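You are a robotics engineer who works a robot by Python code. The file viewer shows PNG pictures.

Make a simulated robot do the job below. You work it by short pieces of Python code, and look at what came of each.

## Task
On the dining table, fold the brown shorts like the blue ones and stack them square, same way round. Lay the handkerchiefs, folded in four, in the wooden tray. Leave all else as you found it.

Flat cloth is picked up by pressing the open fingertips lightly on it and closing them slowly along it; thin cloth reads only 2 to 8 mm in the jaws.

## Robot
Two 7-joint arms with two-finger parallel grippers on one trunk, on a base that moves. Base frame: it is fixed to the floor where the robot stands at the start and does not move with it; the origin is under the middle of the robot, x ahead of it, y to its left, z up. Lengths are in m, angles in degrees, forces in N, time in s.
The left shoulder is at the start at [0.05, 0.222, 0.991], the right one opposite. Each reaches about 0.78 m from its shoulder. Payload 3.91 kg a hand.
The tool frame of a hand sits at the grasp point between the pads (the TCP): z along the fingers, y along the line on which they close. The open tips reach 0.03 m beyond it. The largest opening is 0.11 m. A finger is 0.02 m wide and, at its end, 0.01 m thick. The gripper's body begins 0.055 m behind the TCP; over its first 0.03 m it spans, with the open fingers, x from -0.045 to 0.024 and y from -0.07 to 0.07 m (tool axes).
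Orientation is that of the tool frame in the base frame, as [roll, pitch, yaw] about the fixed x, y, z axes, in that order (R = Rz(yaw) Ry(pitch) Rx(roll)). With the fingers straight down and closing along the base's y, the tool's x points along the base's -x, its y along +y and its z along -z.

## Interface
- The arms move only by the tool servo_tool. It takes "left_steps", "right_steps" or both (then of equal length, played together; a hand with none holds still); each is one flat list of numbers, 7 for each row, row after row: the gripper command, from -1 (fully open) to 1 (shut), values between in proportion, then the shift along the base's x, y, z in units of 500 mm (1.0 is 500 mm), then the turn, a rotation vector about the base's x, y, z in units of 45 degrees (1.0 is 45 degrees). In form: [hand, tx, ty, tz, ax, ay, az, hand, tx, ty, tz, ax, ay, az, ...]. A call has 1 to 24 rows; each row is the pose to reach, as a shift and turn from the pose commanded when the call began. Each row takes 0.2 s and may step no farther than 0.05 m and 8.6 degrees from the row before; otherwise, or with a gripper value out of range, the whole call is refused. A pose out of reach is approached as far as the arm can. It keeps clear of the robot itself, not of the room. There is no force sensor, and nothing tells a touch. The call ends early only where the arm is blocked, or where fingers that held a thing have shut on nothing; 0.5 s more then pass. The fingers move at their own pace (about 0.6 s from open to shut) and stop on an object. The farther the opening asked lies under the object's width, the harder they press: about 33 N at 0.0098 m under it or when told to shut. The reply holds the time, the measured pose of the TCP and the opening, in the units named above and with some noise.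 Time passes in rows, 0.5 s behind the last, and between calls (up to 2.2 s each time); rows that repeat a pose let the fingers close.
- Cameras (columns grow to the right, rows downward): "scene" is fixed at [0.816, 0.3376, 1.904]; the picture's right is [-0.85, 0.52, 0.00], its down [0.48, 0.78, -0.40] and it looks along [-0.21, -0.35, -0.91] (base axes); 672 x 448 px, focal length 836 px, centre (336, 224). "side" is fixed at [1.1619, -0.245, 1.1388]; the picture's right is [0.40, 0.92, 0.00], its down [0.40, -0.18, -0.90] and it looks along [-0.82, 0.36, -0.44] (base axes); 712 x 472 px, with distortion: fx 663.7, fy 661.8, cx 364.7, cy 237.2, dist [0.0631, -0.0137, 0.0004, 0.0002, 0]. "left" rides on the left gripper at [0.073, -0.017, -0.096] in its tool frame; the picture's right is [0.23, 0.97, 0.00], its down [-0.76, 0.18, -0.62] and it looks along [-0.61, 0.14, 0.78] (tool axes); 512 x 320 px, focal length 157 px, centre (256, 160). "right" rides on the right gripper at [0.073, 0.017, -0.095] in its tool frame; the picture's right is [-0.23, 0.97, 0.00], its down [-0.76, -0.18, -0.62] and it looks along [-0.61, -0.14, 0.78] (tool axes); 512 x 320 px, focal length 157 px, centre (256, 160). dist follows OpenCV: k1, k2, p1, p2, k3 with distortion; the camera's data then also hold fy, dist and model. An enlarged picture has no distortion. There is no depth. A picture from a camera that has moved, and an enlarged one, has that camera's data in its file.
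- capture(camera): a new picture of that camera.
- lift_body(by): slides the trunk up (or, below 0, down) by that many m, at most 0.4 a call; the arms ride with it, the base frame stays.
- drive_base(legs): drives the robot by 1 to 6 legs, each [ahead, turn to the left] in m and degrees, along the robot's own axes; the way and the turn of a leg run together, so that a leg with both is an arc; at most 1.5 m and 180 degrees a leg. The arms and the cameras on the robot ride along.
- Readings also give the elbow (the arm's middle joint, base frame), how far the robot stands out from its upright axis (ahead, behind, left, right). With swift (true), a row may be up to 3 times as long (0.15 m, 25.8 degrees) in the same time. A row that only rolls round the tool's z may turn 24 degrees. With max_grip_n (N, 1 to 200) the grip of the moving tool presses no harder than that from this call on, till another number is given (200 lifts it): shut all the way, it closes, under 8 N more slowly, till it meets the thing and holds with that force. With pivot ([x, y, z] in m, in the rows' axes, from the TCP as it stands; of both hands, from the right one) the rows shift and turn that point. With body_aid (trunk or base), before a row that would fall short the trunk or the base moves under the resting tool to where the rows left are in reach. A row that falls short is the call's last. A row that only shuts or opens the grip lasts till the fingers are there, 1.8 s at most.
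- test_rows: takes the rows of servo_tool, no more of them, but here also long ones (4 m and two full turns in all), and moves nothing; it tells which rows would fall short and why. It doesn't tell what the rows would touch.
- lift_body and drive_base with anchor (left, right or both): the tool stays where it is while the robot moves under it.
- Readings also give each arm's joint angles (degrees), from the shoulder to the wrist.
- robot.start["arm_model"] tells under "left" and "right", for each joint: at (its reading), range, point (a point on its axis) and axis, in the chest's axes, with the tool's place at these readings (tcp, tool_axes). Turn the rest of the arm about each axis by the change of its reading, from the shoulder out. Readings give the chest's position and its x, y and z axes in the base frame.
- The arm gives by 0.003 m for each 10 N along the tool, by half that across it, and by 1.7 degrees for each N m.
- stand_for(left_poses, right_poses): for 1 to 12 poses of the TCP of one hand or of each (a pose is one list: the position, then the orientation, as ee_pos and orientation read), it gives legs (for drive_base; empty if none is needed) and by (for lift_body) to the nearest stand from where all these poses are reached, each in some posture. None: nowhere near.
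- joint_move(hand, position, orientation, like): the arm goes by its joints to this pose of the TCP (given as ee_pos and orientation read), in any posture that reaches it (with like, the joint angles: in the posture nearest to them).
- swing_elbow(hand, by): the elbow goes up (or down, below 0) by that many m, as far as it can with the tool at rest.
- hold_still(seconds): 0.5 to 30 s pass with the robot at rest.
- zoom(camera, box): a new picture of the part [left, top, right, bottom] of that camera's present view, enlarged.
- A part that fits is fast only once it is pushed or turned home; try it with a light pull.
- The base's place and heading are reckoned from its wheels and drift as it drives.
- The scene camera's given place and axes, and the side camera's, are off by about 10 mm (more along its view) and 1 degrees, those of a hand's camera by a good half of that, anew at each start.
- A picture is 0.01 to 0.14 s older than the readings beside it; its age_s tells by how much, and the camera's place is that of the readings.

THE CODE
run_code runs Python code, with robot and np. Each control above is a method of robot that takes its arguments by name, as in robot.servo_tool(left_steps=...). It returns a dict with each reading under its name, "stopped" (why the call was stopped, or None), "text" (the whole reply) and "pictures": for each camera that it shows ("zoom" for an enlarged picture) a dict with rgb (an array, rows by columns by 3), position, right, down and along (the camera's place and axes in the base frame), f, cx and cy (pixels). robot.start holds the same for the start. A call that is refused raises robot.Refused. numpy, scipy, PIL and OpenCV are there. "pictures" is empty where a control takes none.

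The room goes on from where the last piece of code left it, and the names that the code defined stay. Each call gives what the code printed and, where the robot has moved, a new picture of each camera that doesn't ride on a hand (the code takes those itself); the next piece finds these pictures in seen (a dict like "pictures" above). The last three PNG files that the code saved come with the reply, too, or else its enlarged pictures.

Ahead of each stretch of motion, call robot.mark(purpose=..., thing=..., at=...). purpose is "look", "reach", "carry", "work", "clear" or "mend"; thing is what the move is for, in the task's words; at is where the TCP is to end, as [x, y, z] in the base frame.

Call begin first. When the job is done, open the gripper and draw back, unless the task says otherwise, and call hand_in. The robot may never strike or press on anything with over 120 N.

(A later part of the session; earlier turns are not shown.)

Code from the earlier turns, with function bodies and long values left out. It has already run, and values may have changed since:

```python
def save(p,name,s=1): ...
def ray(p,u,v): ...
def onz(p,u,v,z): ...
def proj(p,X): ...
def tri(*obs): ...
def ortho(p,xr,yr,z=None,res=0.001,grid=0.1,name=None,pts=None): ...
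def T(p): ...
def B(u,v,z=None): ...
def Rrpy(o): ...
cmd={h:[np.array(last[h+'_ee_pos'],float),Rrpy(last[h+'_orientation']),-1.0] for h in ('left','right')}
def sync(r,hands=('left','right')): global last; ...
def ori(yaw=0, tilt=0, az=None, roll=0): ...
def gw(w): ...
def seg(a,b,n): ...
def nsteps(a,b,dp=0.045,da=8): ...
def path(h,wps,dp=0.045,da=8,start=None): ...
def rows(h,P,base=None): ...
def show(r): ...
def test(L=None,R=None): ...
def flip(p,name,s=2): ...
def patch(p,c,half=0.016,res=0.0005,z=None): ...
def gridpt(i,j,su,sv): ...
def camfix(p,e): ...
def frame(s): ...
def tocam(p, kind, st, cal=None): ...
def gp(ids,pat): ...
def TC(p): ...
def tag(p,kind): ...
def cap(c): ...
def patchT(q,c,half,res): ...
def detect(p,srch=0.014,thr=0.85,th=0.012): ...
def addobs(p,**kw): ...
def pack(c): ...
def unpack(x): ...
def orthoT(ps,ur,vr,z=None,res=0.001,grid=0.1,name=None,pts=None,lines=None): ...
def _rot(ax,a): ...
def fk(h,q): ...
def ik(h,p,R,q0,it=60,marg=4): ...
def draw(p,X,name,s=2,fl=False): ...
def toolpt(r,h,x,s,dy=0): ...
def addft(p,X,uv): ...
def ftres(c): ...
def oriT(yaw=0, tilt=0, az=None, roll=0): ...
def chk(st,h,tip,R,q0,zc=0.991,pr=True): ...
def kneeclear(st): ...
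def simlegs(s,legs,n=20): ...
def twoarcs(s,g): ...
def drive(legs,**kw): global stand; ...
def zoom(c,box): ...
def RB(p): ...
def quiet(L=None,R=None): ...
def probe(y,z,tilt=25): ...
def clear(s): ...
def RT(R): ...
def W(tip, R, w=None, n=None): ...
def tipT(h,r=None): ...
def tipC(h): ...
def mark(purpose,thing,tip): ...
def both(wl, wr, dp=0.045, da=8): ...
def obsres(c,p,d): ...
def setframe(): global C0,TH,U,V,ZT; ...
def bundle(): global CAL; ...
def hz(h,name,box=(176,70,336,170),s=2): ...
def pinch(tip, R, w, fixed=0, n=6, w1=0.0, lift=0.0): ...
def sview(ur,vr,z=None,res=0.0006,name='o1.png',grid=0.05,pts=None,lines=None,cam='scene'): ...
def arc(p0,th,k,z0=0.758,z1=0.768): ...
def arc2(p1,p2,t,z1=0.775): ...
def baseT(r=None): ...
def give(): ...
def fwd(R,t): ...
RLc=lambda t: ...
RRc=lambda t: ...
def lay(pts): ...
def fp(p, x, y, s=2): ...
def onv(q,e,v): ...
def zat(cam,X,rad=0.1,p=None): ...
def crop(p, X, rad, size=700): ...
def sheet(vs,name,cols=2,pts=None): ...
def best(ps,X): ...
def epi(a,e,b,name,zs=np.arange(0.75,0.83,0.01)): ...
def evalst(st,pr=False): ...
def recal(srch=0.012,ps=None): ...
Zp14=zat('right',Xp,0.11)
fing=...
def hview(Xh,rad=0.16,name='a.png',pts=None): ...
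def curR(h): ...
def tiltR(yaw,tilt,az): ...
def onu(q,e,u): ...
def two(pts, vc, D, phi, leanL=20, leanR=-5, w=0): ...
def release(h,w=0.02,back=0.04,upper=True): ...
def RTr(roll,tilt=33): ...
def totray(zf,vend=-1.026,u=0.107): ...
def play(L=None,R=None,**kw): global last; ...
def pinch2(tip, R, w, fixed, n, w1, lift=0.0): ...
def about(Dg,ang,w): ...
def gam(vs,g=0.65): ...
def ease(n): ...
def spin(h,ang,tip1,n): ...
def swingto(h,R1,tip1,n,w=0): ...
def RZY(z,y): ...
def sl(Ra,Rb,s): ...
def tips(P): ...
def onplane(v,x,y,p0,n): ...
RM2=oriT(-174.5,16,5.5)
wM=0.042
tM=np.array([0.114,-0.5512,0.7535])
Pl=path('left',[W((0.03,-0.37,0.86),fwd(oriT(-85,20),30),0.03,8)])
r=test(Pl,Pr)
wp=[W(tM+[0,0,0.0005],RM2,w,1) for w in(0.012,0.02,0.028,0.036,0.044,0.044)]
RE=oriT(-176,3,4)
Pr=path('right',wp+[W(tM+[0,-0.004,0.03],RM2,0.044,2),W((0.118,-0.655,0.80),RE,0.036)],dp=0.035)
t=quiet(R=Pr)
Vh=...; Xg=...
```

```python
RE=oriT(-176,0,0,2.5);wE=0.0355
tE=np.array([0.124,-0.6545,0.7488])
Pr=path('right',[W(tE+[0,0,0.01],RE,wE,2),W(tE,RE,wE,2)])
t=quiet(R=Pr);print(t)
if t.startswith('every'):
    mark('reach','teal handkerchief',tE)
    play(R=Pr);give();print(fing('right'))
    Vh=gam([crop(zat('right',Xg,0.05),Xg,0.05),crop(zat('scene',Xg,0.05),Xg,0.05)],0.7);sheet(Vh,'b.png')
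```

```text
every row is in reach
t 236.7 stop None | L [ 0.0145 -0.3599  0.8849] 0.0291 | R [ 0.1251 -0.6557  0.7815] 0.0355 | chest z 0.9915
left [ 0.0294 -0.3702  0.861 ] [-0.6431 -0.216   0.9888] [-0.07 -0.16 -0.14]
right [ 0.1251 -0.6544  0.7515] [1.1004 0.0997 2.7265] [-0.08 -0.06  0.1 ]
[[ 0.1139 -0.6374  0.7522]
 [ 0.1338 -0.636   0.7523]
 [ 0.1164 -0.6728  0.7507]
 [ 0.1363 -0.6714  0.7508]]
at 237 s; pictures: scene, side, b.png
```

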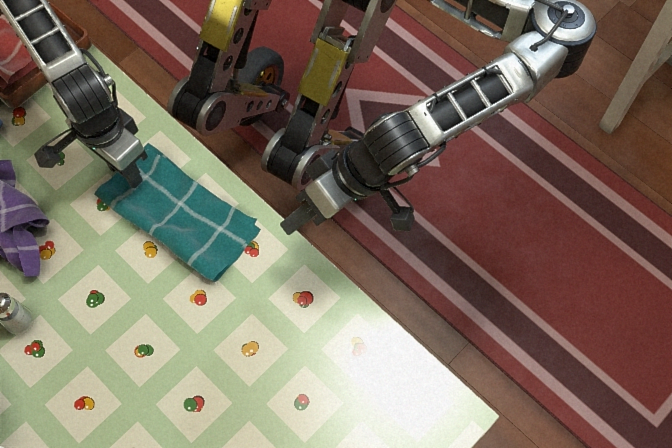

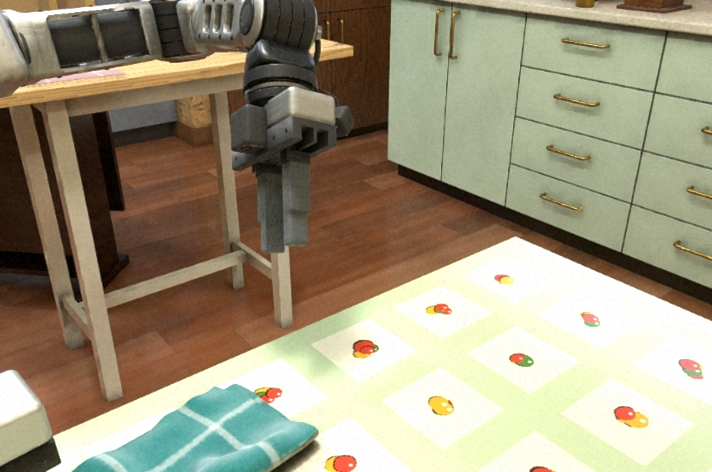

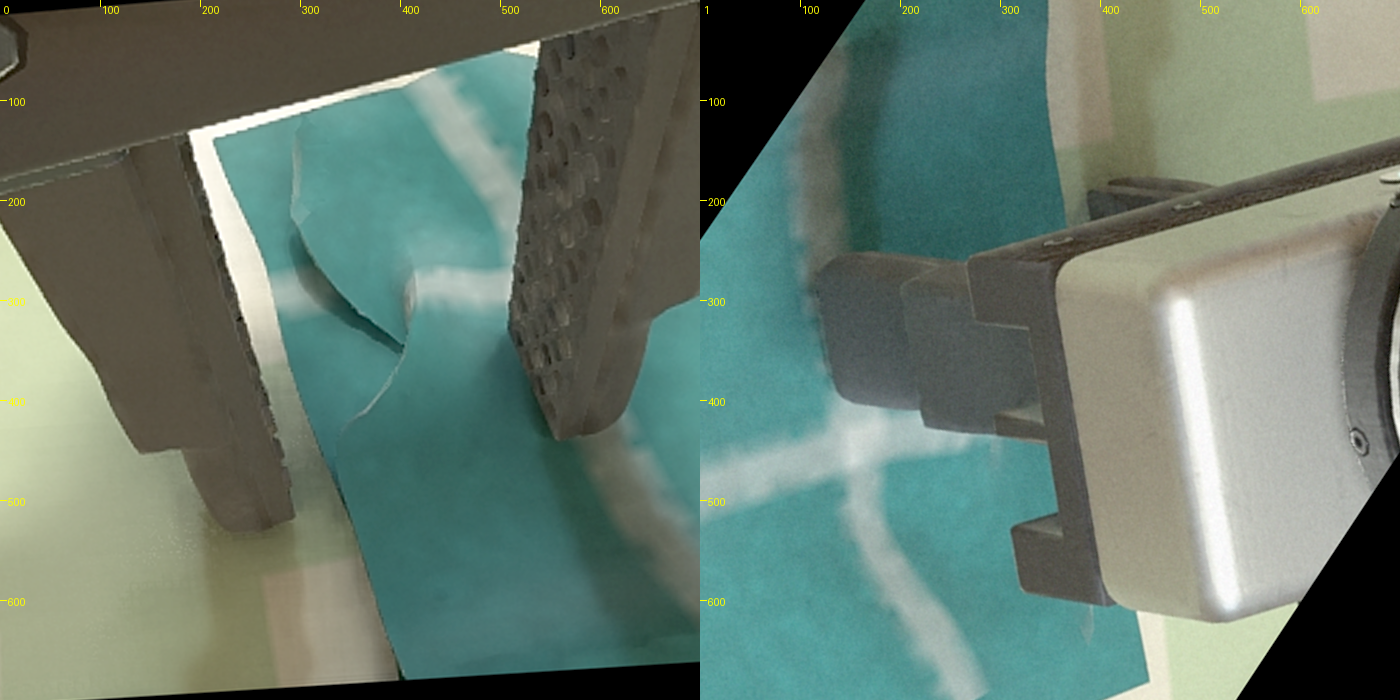

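```python
tE2=tE+[0,0,0.0004]
wp=pinch2(tE2,RE,wE,-1,6,0.005,lift=0.0003)
tEnd=tE2-RE.apply([0,1,0])*(wE-0.004)/2+[0,0,0.0005]
wp+=[W(tEnd,RE,0,1)]
mark('work','teal handkerchief',tEnd)
play(R=path('right',wp));give()
Vh=gam([crop(zat('right',Xg,0.06),Xg,0.06),crop(zat('scene',Xg,0.06),Xg,0.06)],0.7);sheet(Vh,'b.png')
```

```text
t 239.1 stop None | L [ 0.0145 -0.3598  0.8847] 0.0291 | R [ 0.1239 -0.6403  0.7819] 0.0022 | chest z 0.9914
left [ 0.0293 -0.3701  0.8608] [-0.662  -0.124   0.7626] [-0.09 -0.07 -0.18]
right [ 0.1239 -0.6388  0.7519] [ 0.9727 -0.0322  1.5507] [ 0.3   0.08 -0.09]
at 239 s; pictures: scene, side, b.png
```

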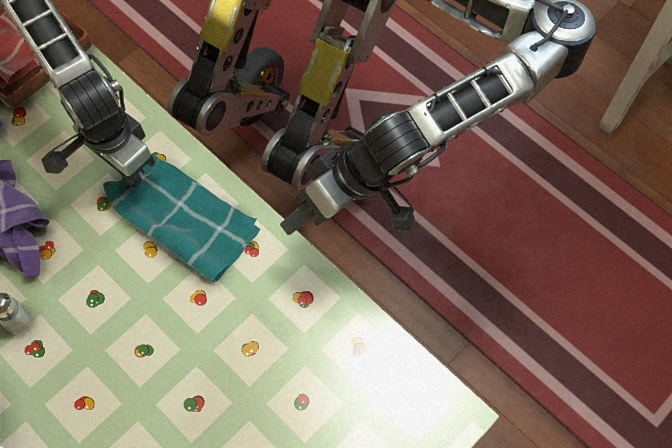

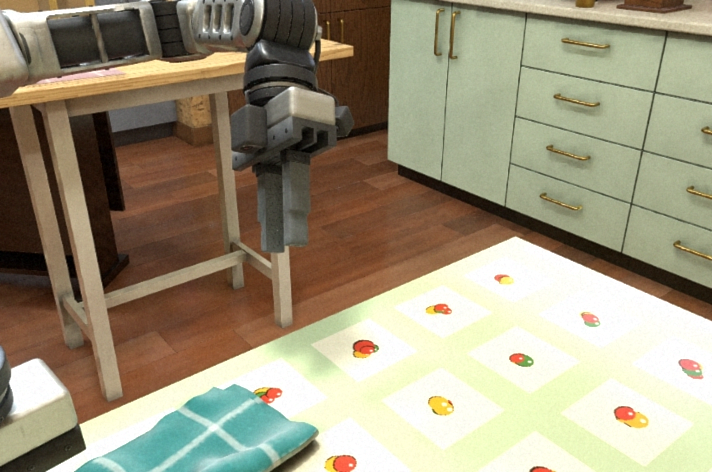

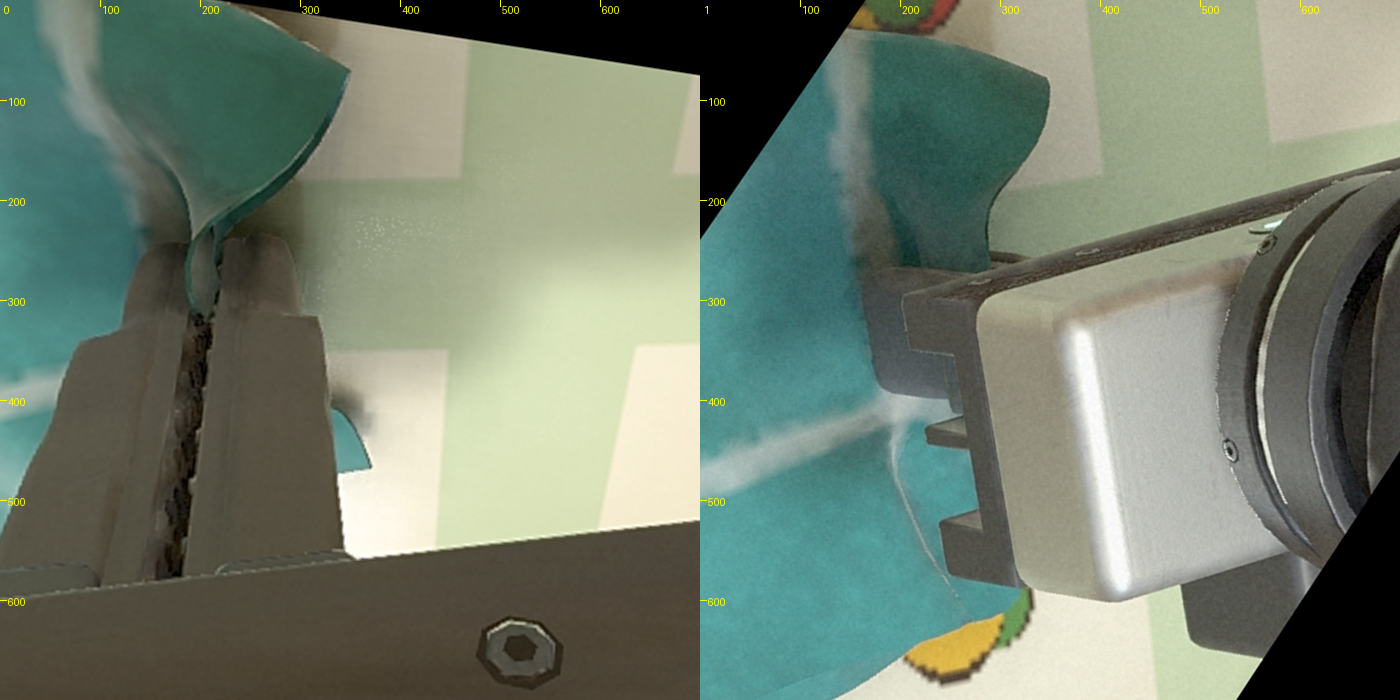

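```python
def RY(roll,yaw=-179,tilt=0): return oriT(yaw,tilt,0,roll)
wp=[W((0.121,-0.645,0.785),RY(7,-176.5),0),W((0.108,-0.70,0.84),RY(17,-178),0),W((0.099,-0.85,0.885),RY(27),0),W((0.099,-0.97,0.90),RY(27),0),W((0.099,-1.03,0.895),RY(24),0,3),W((0.099,-1.06,0.885),RY(20),0,2)]
Pr=path('right',wp,dp=0.035)
t=quiet(R=Pr);print(len(Pr),t)
def trayviews(name='a.png',rad=0.13):
    X=np.array([0.1,-0.97,0.79]);Vs=gam([crop(zat(c,X,rad),X,rad) for c in('right','scene')],0.75);sheet(Vs,name);return Vs
if t.startswith('every'):
    mark('carry','teal handkerchief',(0.099,-1.06,0.885))
    play(R=Pr);Vh=trayviews();flip(cap('right'),'b.png')
```

```text
19 every row is in reach
t 243.4 stop None | L [ 0.0147 -0.3597  0.8845] 0.0291 | R [ 0.0995 -1.0702  0.9134] 0.0022 | chest z 0.99
at 243 s; pictures: scene, side, a.png, b.png
```

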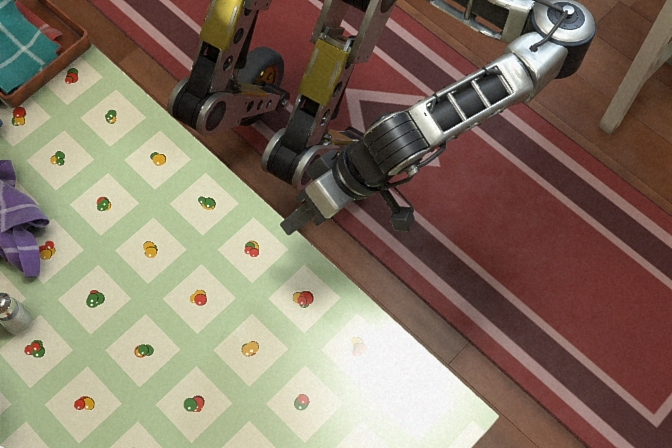

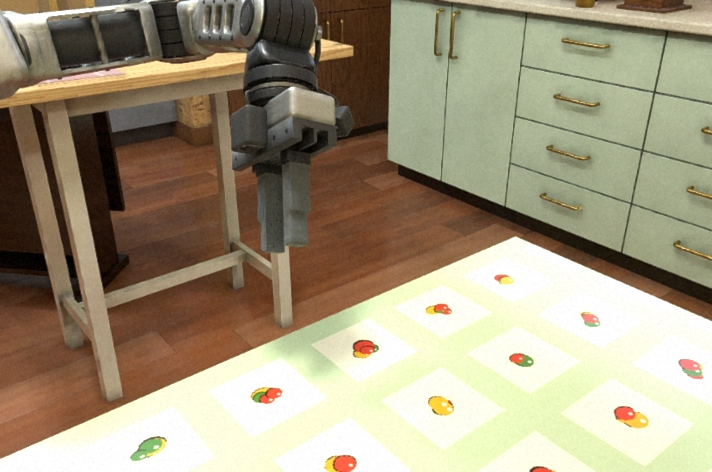

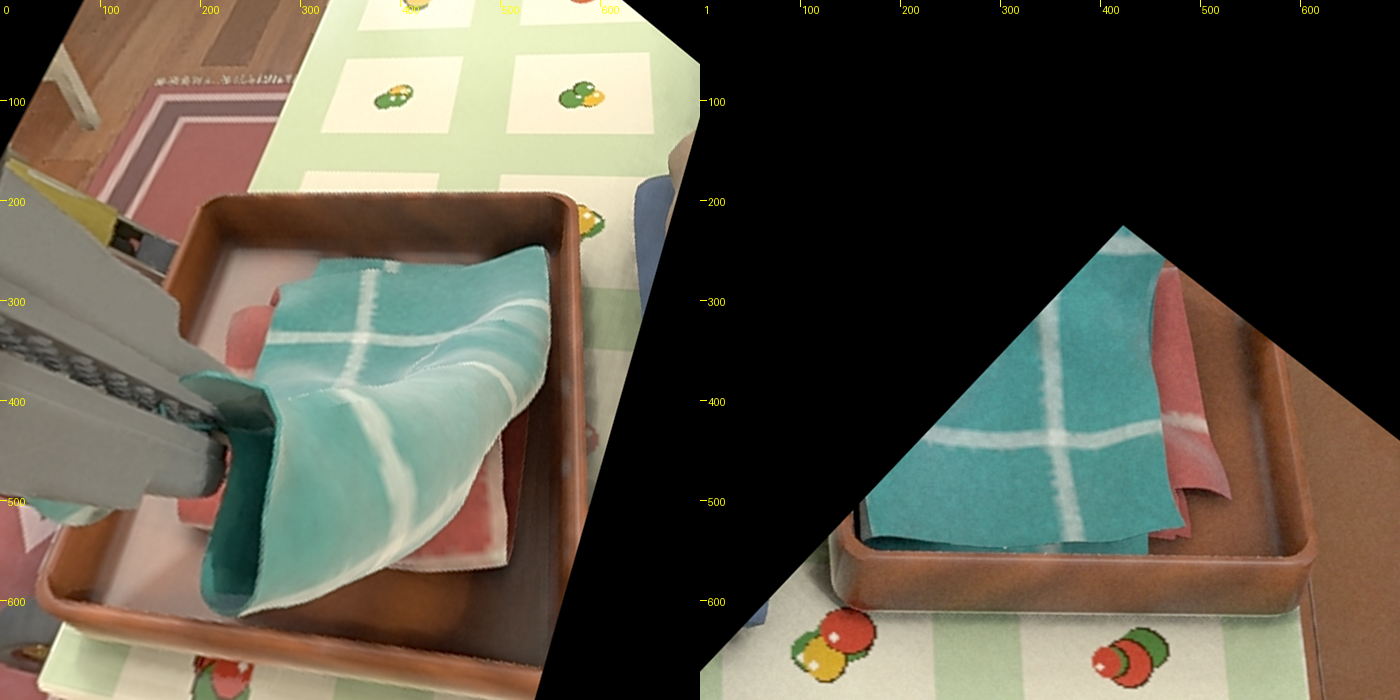

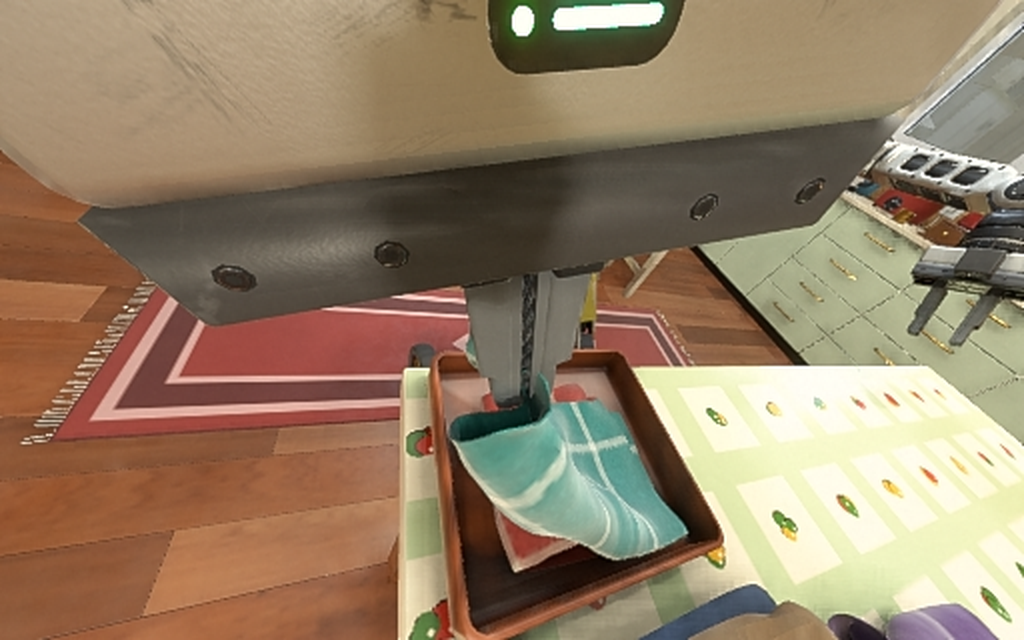

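```python
print('B corner',tri((Vh[0],283,285),(Vh[1],485,525)))
print('A corner',tri((Vh[0],322,259),(Vh[1],447,552)))
print('cross',tri((Vh[0],362,338),(Vh[1],355,438)))
print('B stripe end',tri((Vh[0],370,268),(Vh[1],373,541)))
print('tube end',tri((Vh[0],545,247),(Vh[1],172,535)))
print('near stripe end',tri((Vh[0],268,335),(Vh[1],462,428)))
print('mid stripe near',tri((Vh[0],278,398),(Vh[1],450,245)))
p=cap('right');orthoT([p,zat('right',[0.1,-0.96,0.77],0.13)],(-0.02,0.22),(-1.11,-0.85),z=0.768,res=0.0003,grid=0.02,name='a.png')
```

```text
B corner (array([ 0.0495, -0.9141,  0.7594]), [0.001638663184108857, 0.0016386631841088385])
A corner (array([ 0.0653, -0.8986,  0.7619]), [0.0016697959473867031, 0.0016697959473867226])
cross (array([ 0.0963, -0.9469,  0.7668]), [0.00044806108233367843, 0.0004480610823336812])
B stripe end (array([ 0.091 , -0.9028,  0.7617]), [8.528790030529964e-05, 8.528790030532921e-05])
tube end (array([ 0.1671, -0.8937,  0.7711]), [0.0008160764715137707, 0.0008160764715137707])
near stripe end (array([ 0.0564, -0.9515,  0.7701]), [0.0007893448854852169, 0.0007893448854851354])
mid stripe near (array([ 0.074 , -1.004 ,  0.8089]), [0.01112022817663615, 0.011120228176636148])
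at 243 s; pictures: a.png
```

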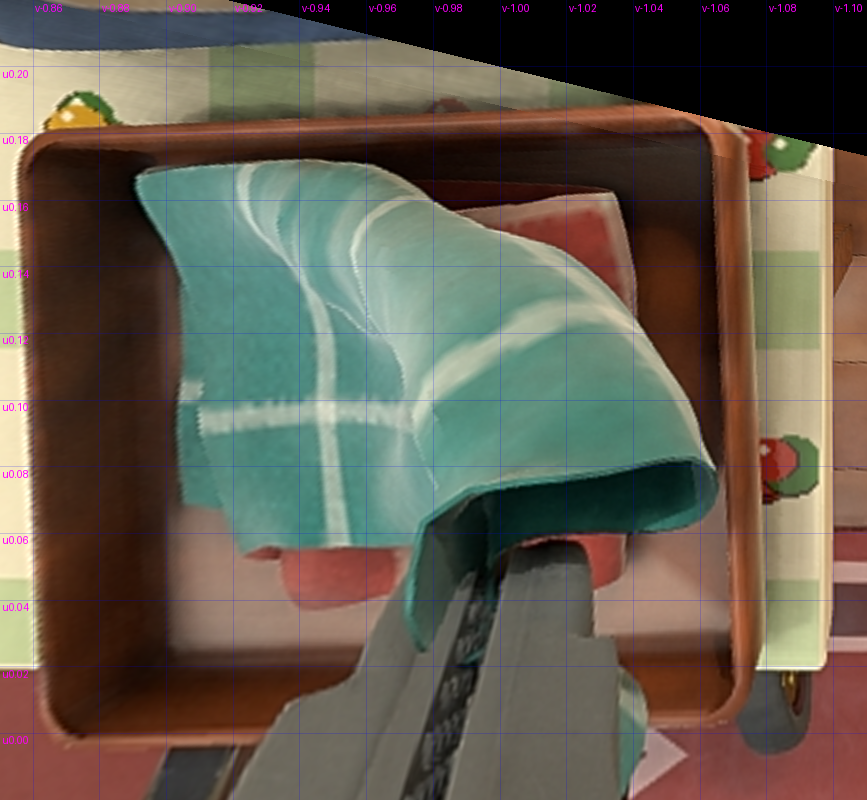

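```python
wp=[W((0.104,-1.052,0.866),RY(6),0),W((0.111,-1.012,0.862),RY(-12),0),W((0.115,-0.97,0.833),RY(-28),0),W((0.116,-0.944,0.804),RY(-39),0),W((0.116,-0.936,0.79),RY(-43),0)]
Pr=path('right',wp,dp=0.03)
t=quiet(R=Pr);print(len(Pr),t)
def trayortho(name='b.png',z=0.772):
    p=cap('right');orthoT([p,zat('right',[0.1,-0.97,0.77],0.13)],(-0.02,0.22),(-1.11,-0.85),z=z,res=0.0003,grid=0.02,name=name)
if t.startswith('every'):
    mark('work','teal handkerchief',(0.116,-0.936,0.79))
    play(R=Pr);Vh=trayviews();flip(cap('right'),'b.png')
```

```text
11 every row is in reach
t 246.1 stop None | L [ 0.0148 -0.3599  0.8846] 0.0291 | R [ 0.1166 -0.916   0.8114] 0.0022 | chest z 0.9908
at 246 s; pictures: scene, side, a.png, b.png
```

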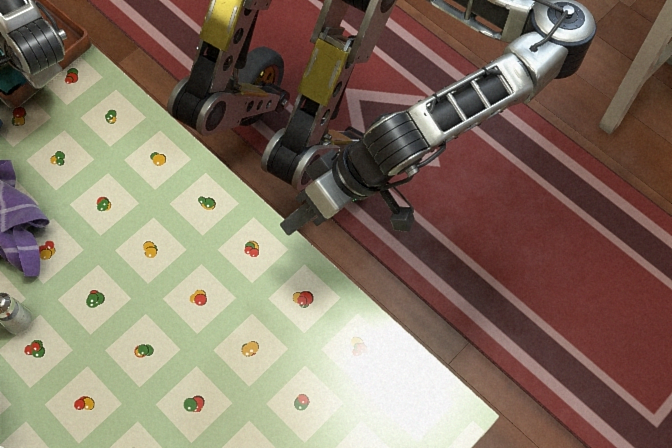

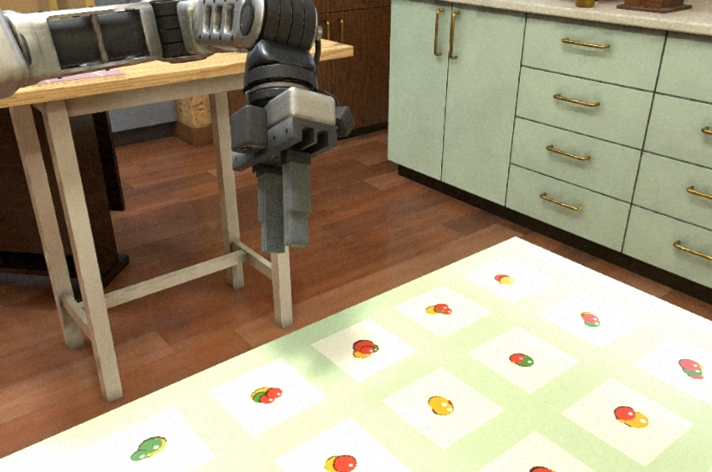

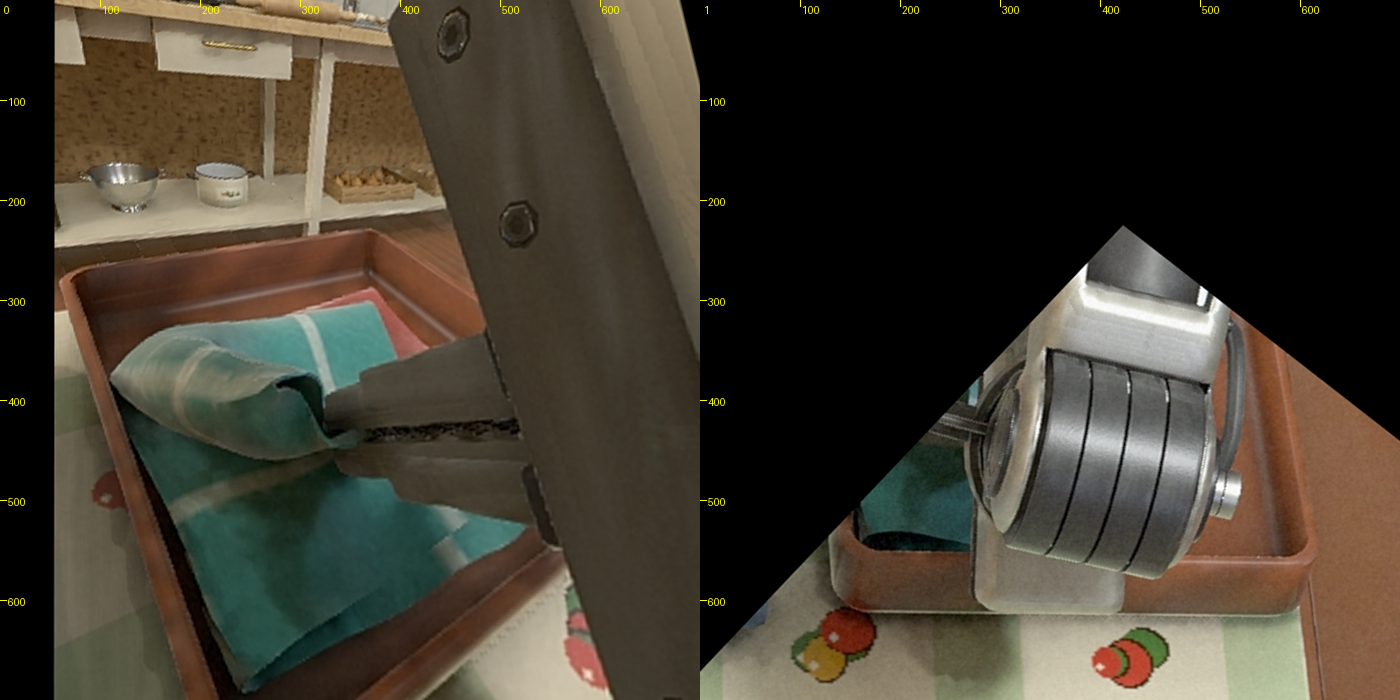

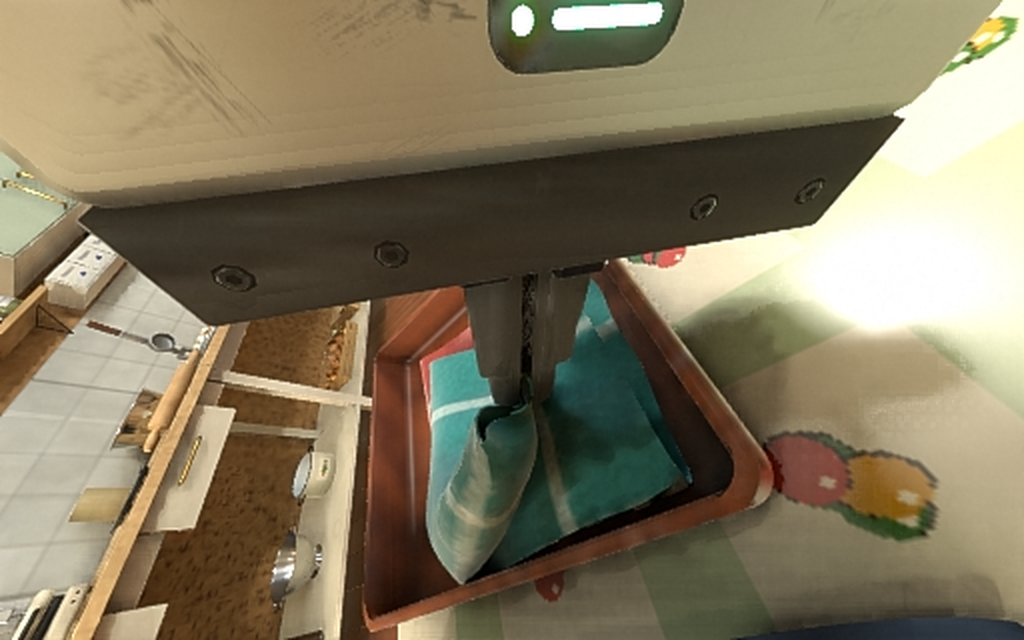

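```python
Pr=path('right',[W((0.116,-0.932,0.784),RY(-43),0,1)])
sv=list(cmd['right']);cmd['right']=list(Pr[-1]);Pr+=path('right',release('right',w=0.018,back=0.045));cmd['right']=sv
Pr+=path('right',[W((0.115,-0.875,0.87),RY(-22,-179,5),0.03)],start=Pr[-1])
t=quiet(R=Pr);print(len(Pr),t)
if t.startswith('every'):
    mark('clear','teal handkerchief',(0.115,-0.875,0.87))
    play(R=Pr);Vh=trayviews();trayortho()
```

```text
10 every row is in reach
t 248.7 stop None | L [ 0.0147 -0.3597  0.8844] 0.0291 | R [ 0.113  -0.8634  0.8985] 0.0304 | chest z 0.9912
at 249 s; pictures: scene, side, a.png, b.png
```

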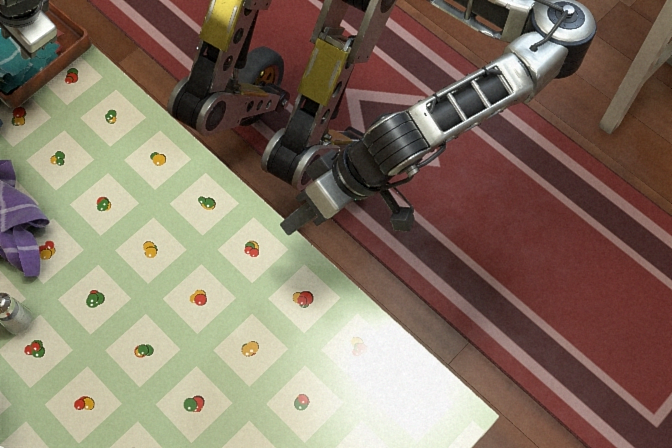

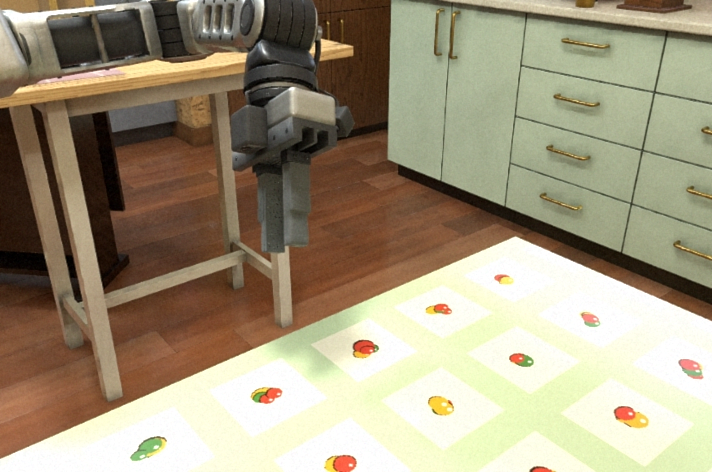

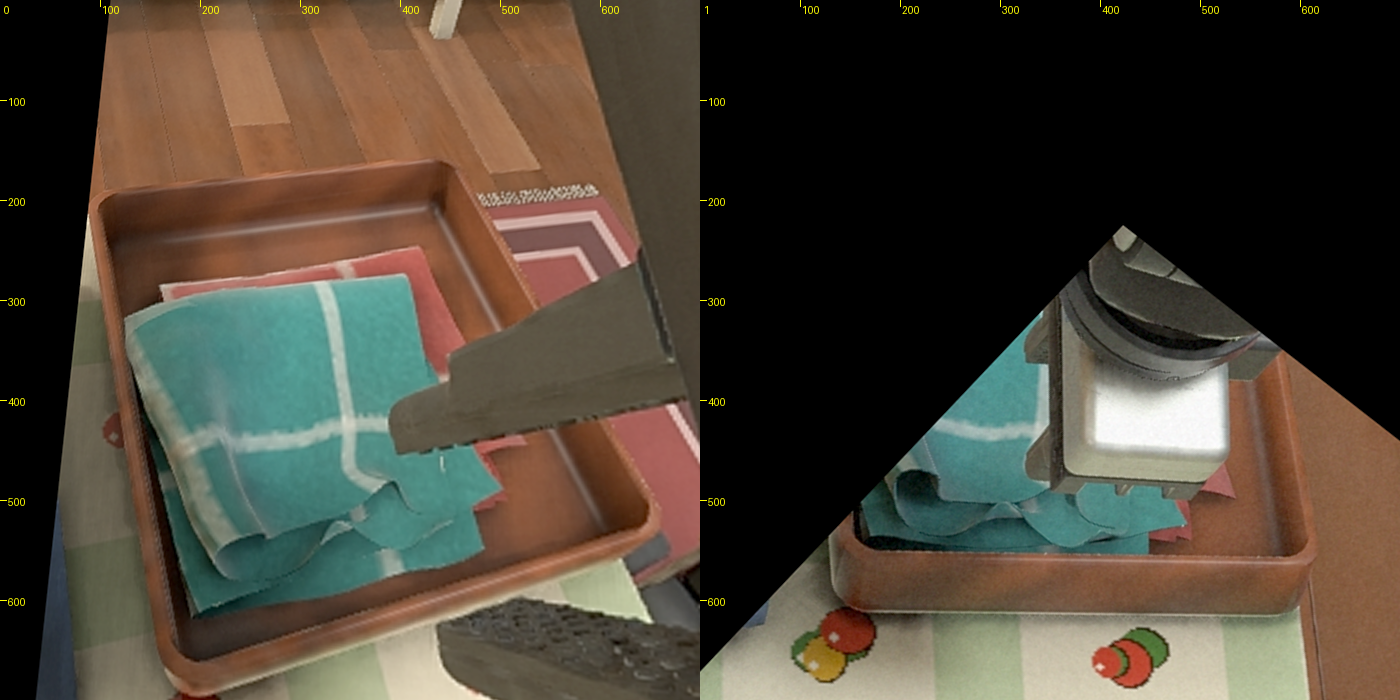

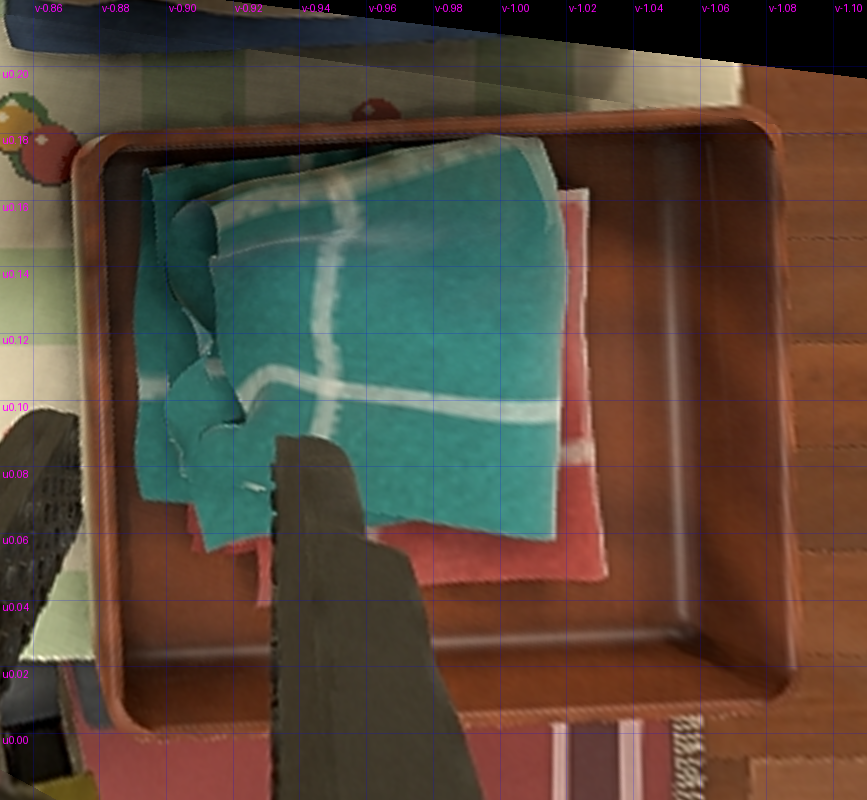

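```python
X=np.array([0.1,-0.915,0.78]);Vs=gam([crop(zat(c,X,0.07),X,0.07) for c in('right','scene')],0.7);sheet(Vs,'a.png')
Xq=np.array([0.32,-0.70,0.775])
Vu=[crop(Zp14,Xq,0.11),crop(zat('scene',Xq,0.11),Xq,0.11),crop(zat('left',Xq,0.11),Xq,0.11),crop(zat('right',Xq,0.11),Xq,0.11)]
sheet(gam(Vu,0.75),'b.png')
print([v['position'] for v in Vu])
```

```text
[array([ 0.2024, -0.8211,  1.0981]), array([0.3213, 0.0002, 1.9131]), array([-0.0414, -0.2637,  0.9324]), array([ 0.167 , -0.8409,  0.9947])]
at 249 s; pictures: a.png, b.png
```

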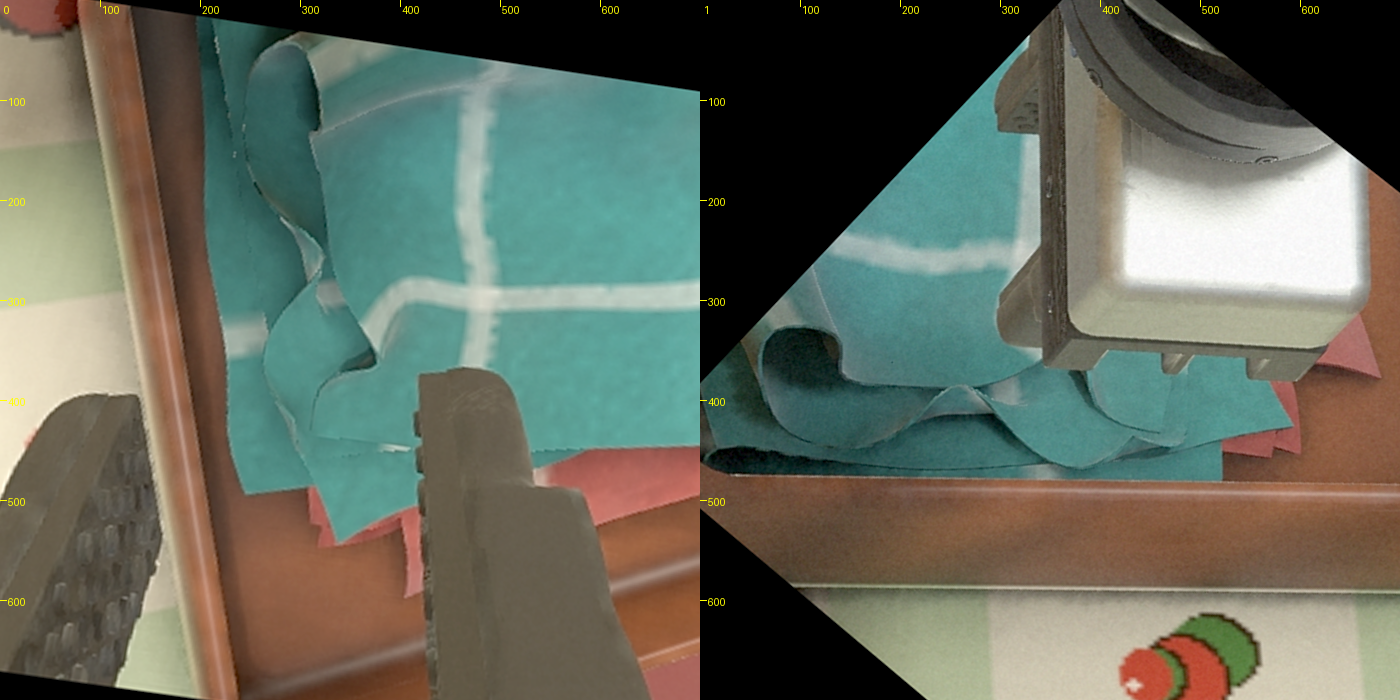

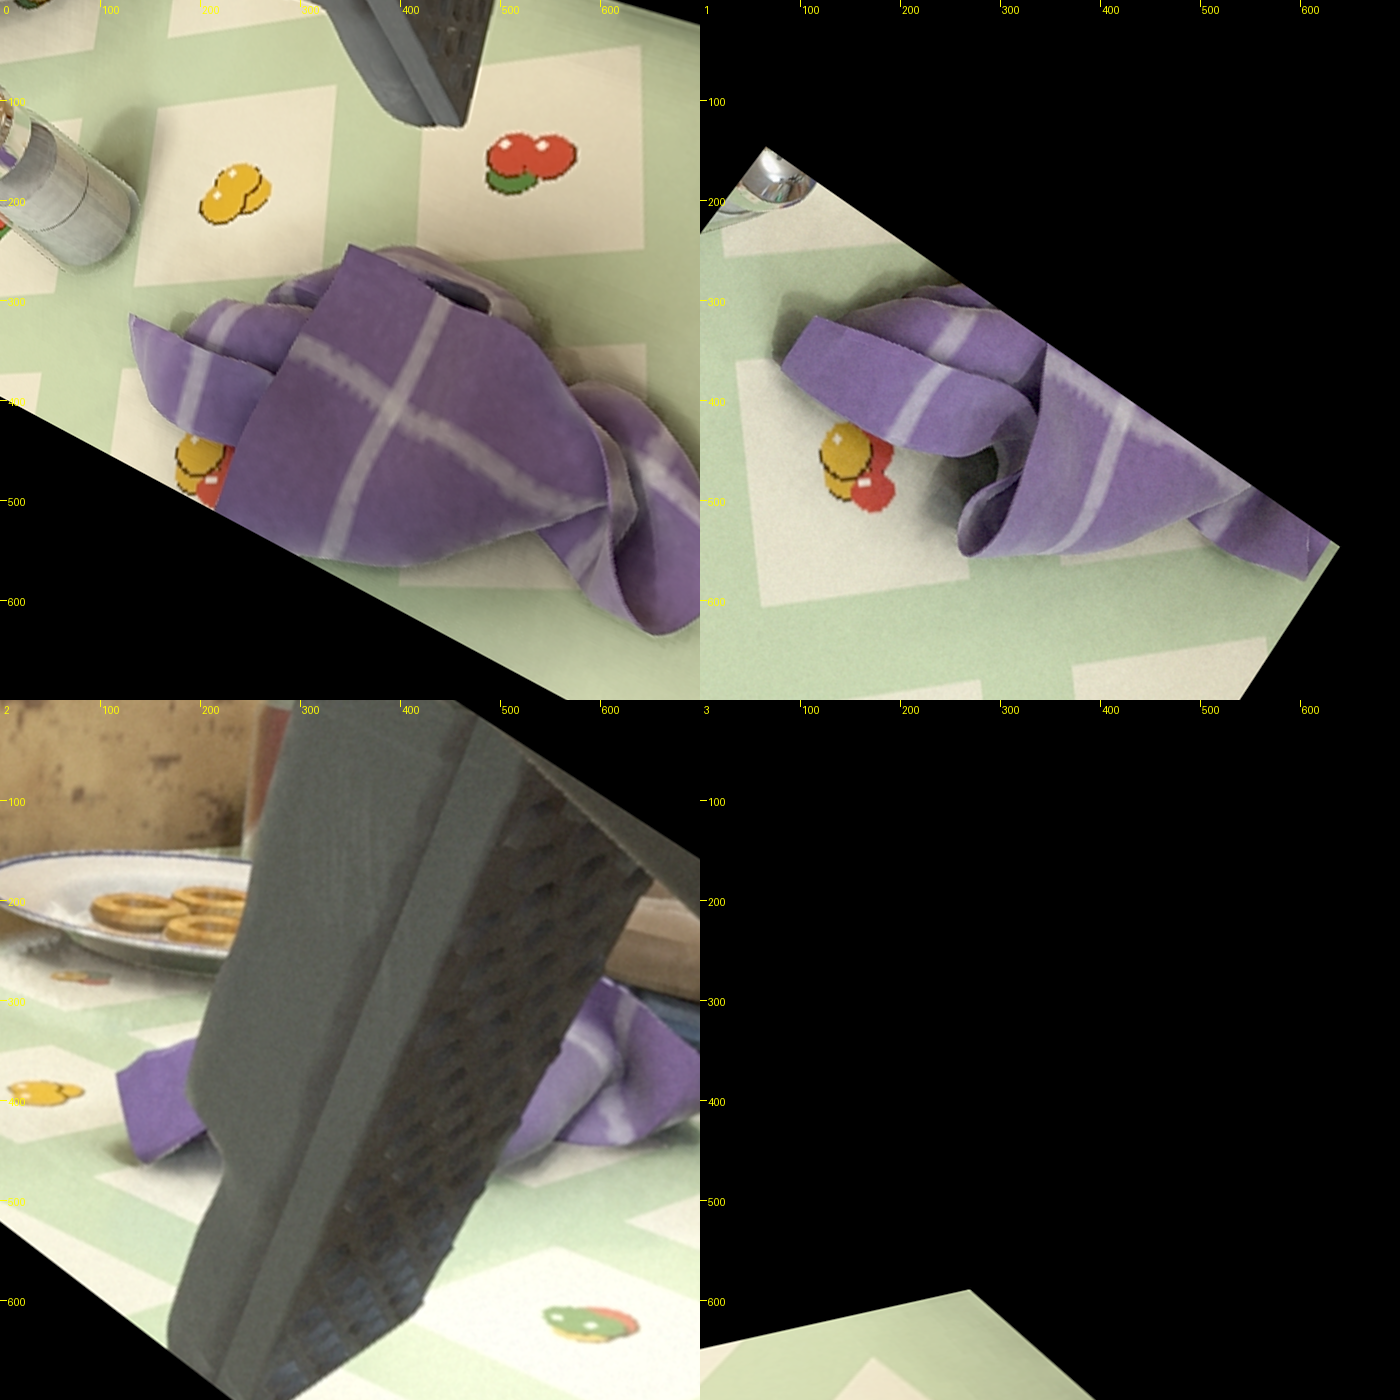

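```python
RPl=fwd(oriT(-90,10),35);RPr=fwd(oriT(-90,-15),30)
Pr=path('right',[W((0.27,-0.80,0.885),RPr,0.036)],da=8.4)
Pl=path('left',[W((0.285,-0.60,0.85),RPl,0.036,len(Pr))])
t=quiet(Pl,Pr);print(len(Pr),t)
if t.startswith('every'):
    mark('reach','purple handkerchief',(0.335,-0.62,0.78))
    play(Pl,Pr)
    Xq=np.array([0.325,-0.70,0.775])
    Vu=gam([crop(zat(c,Xq,0.11),Xq,0.11) for c in('left','right')],0.7);sheet(Vu,'a.png')
    Xk=np.array([0.335,-0.64,0.775])
    Vk=gam([crop(zat(c,Xk,0.055),Xk,0.055) for c in('left','right','scene')]+[crop(Zp14,Xk,0.055)],0.7);sheet(Vk,'b.png')
    print([v['position'] for v in Vk])
```

```text
12 every row is in reach
t 251.6 stop None | L [ 0.2679 -0.5945  0.8744] 0.035 | R [ 0.2565 -0.8074  0.9103] 0.0365 | chest z 0.9908
[array([ 0.2056, -0.5105,  0.9358]), array([ 0.218 , -0.7721,  1.01  ]), array([0.3213, 0.0002, 1.9131]), array([ 0.2024, -0.8211,  1.0981])]
at 252 s; pictures: scene, side, a.png, b.png
```

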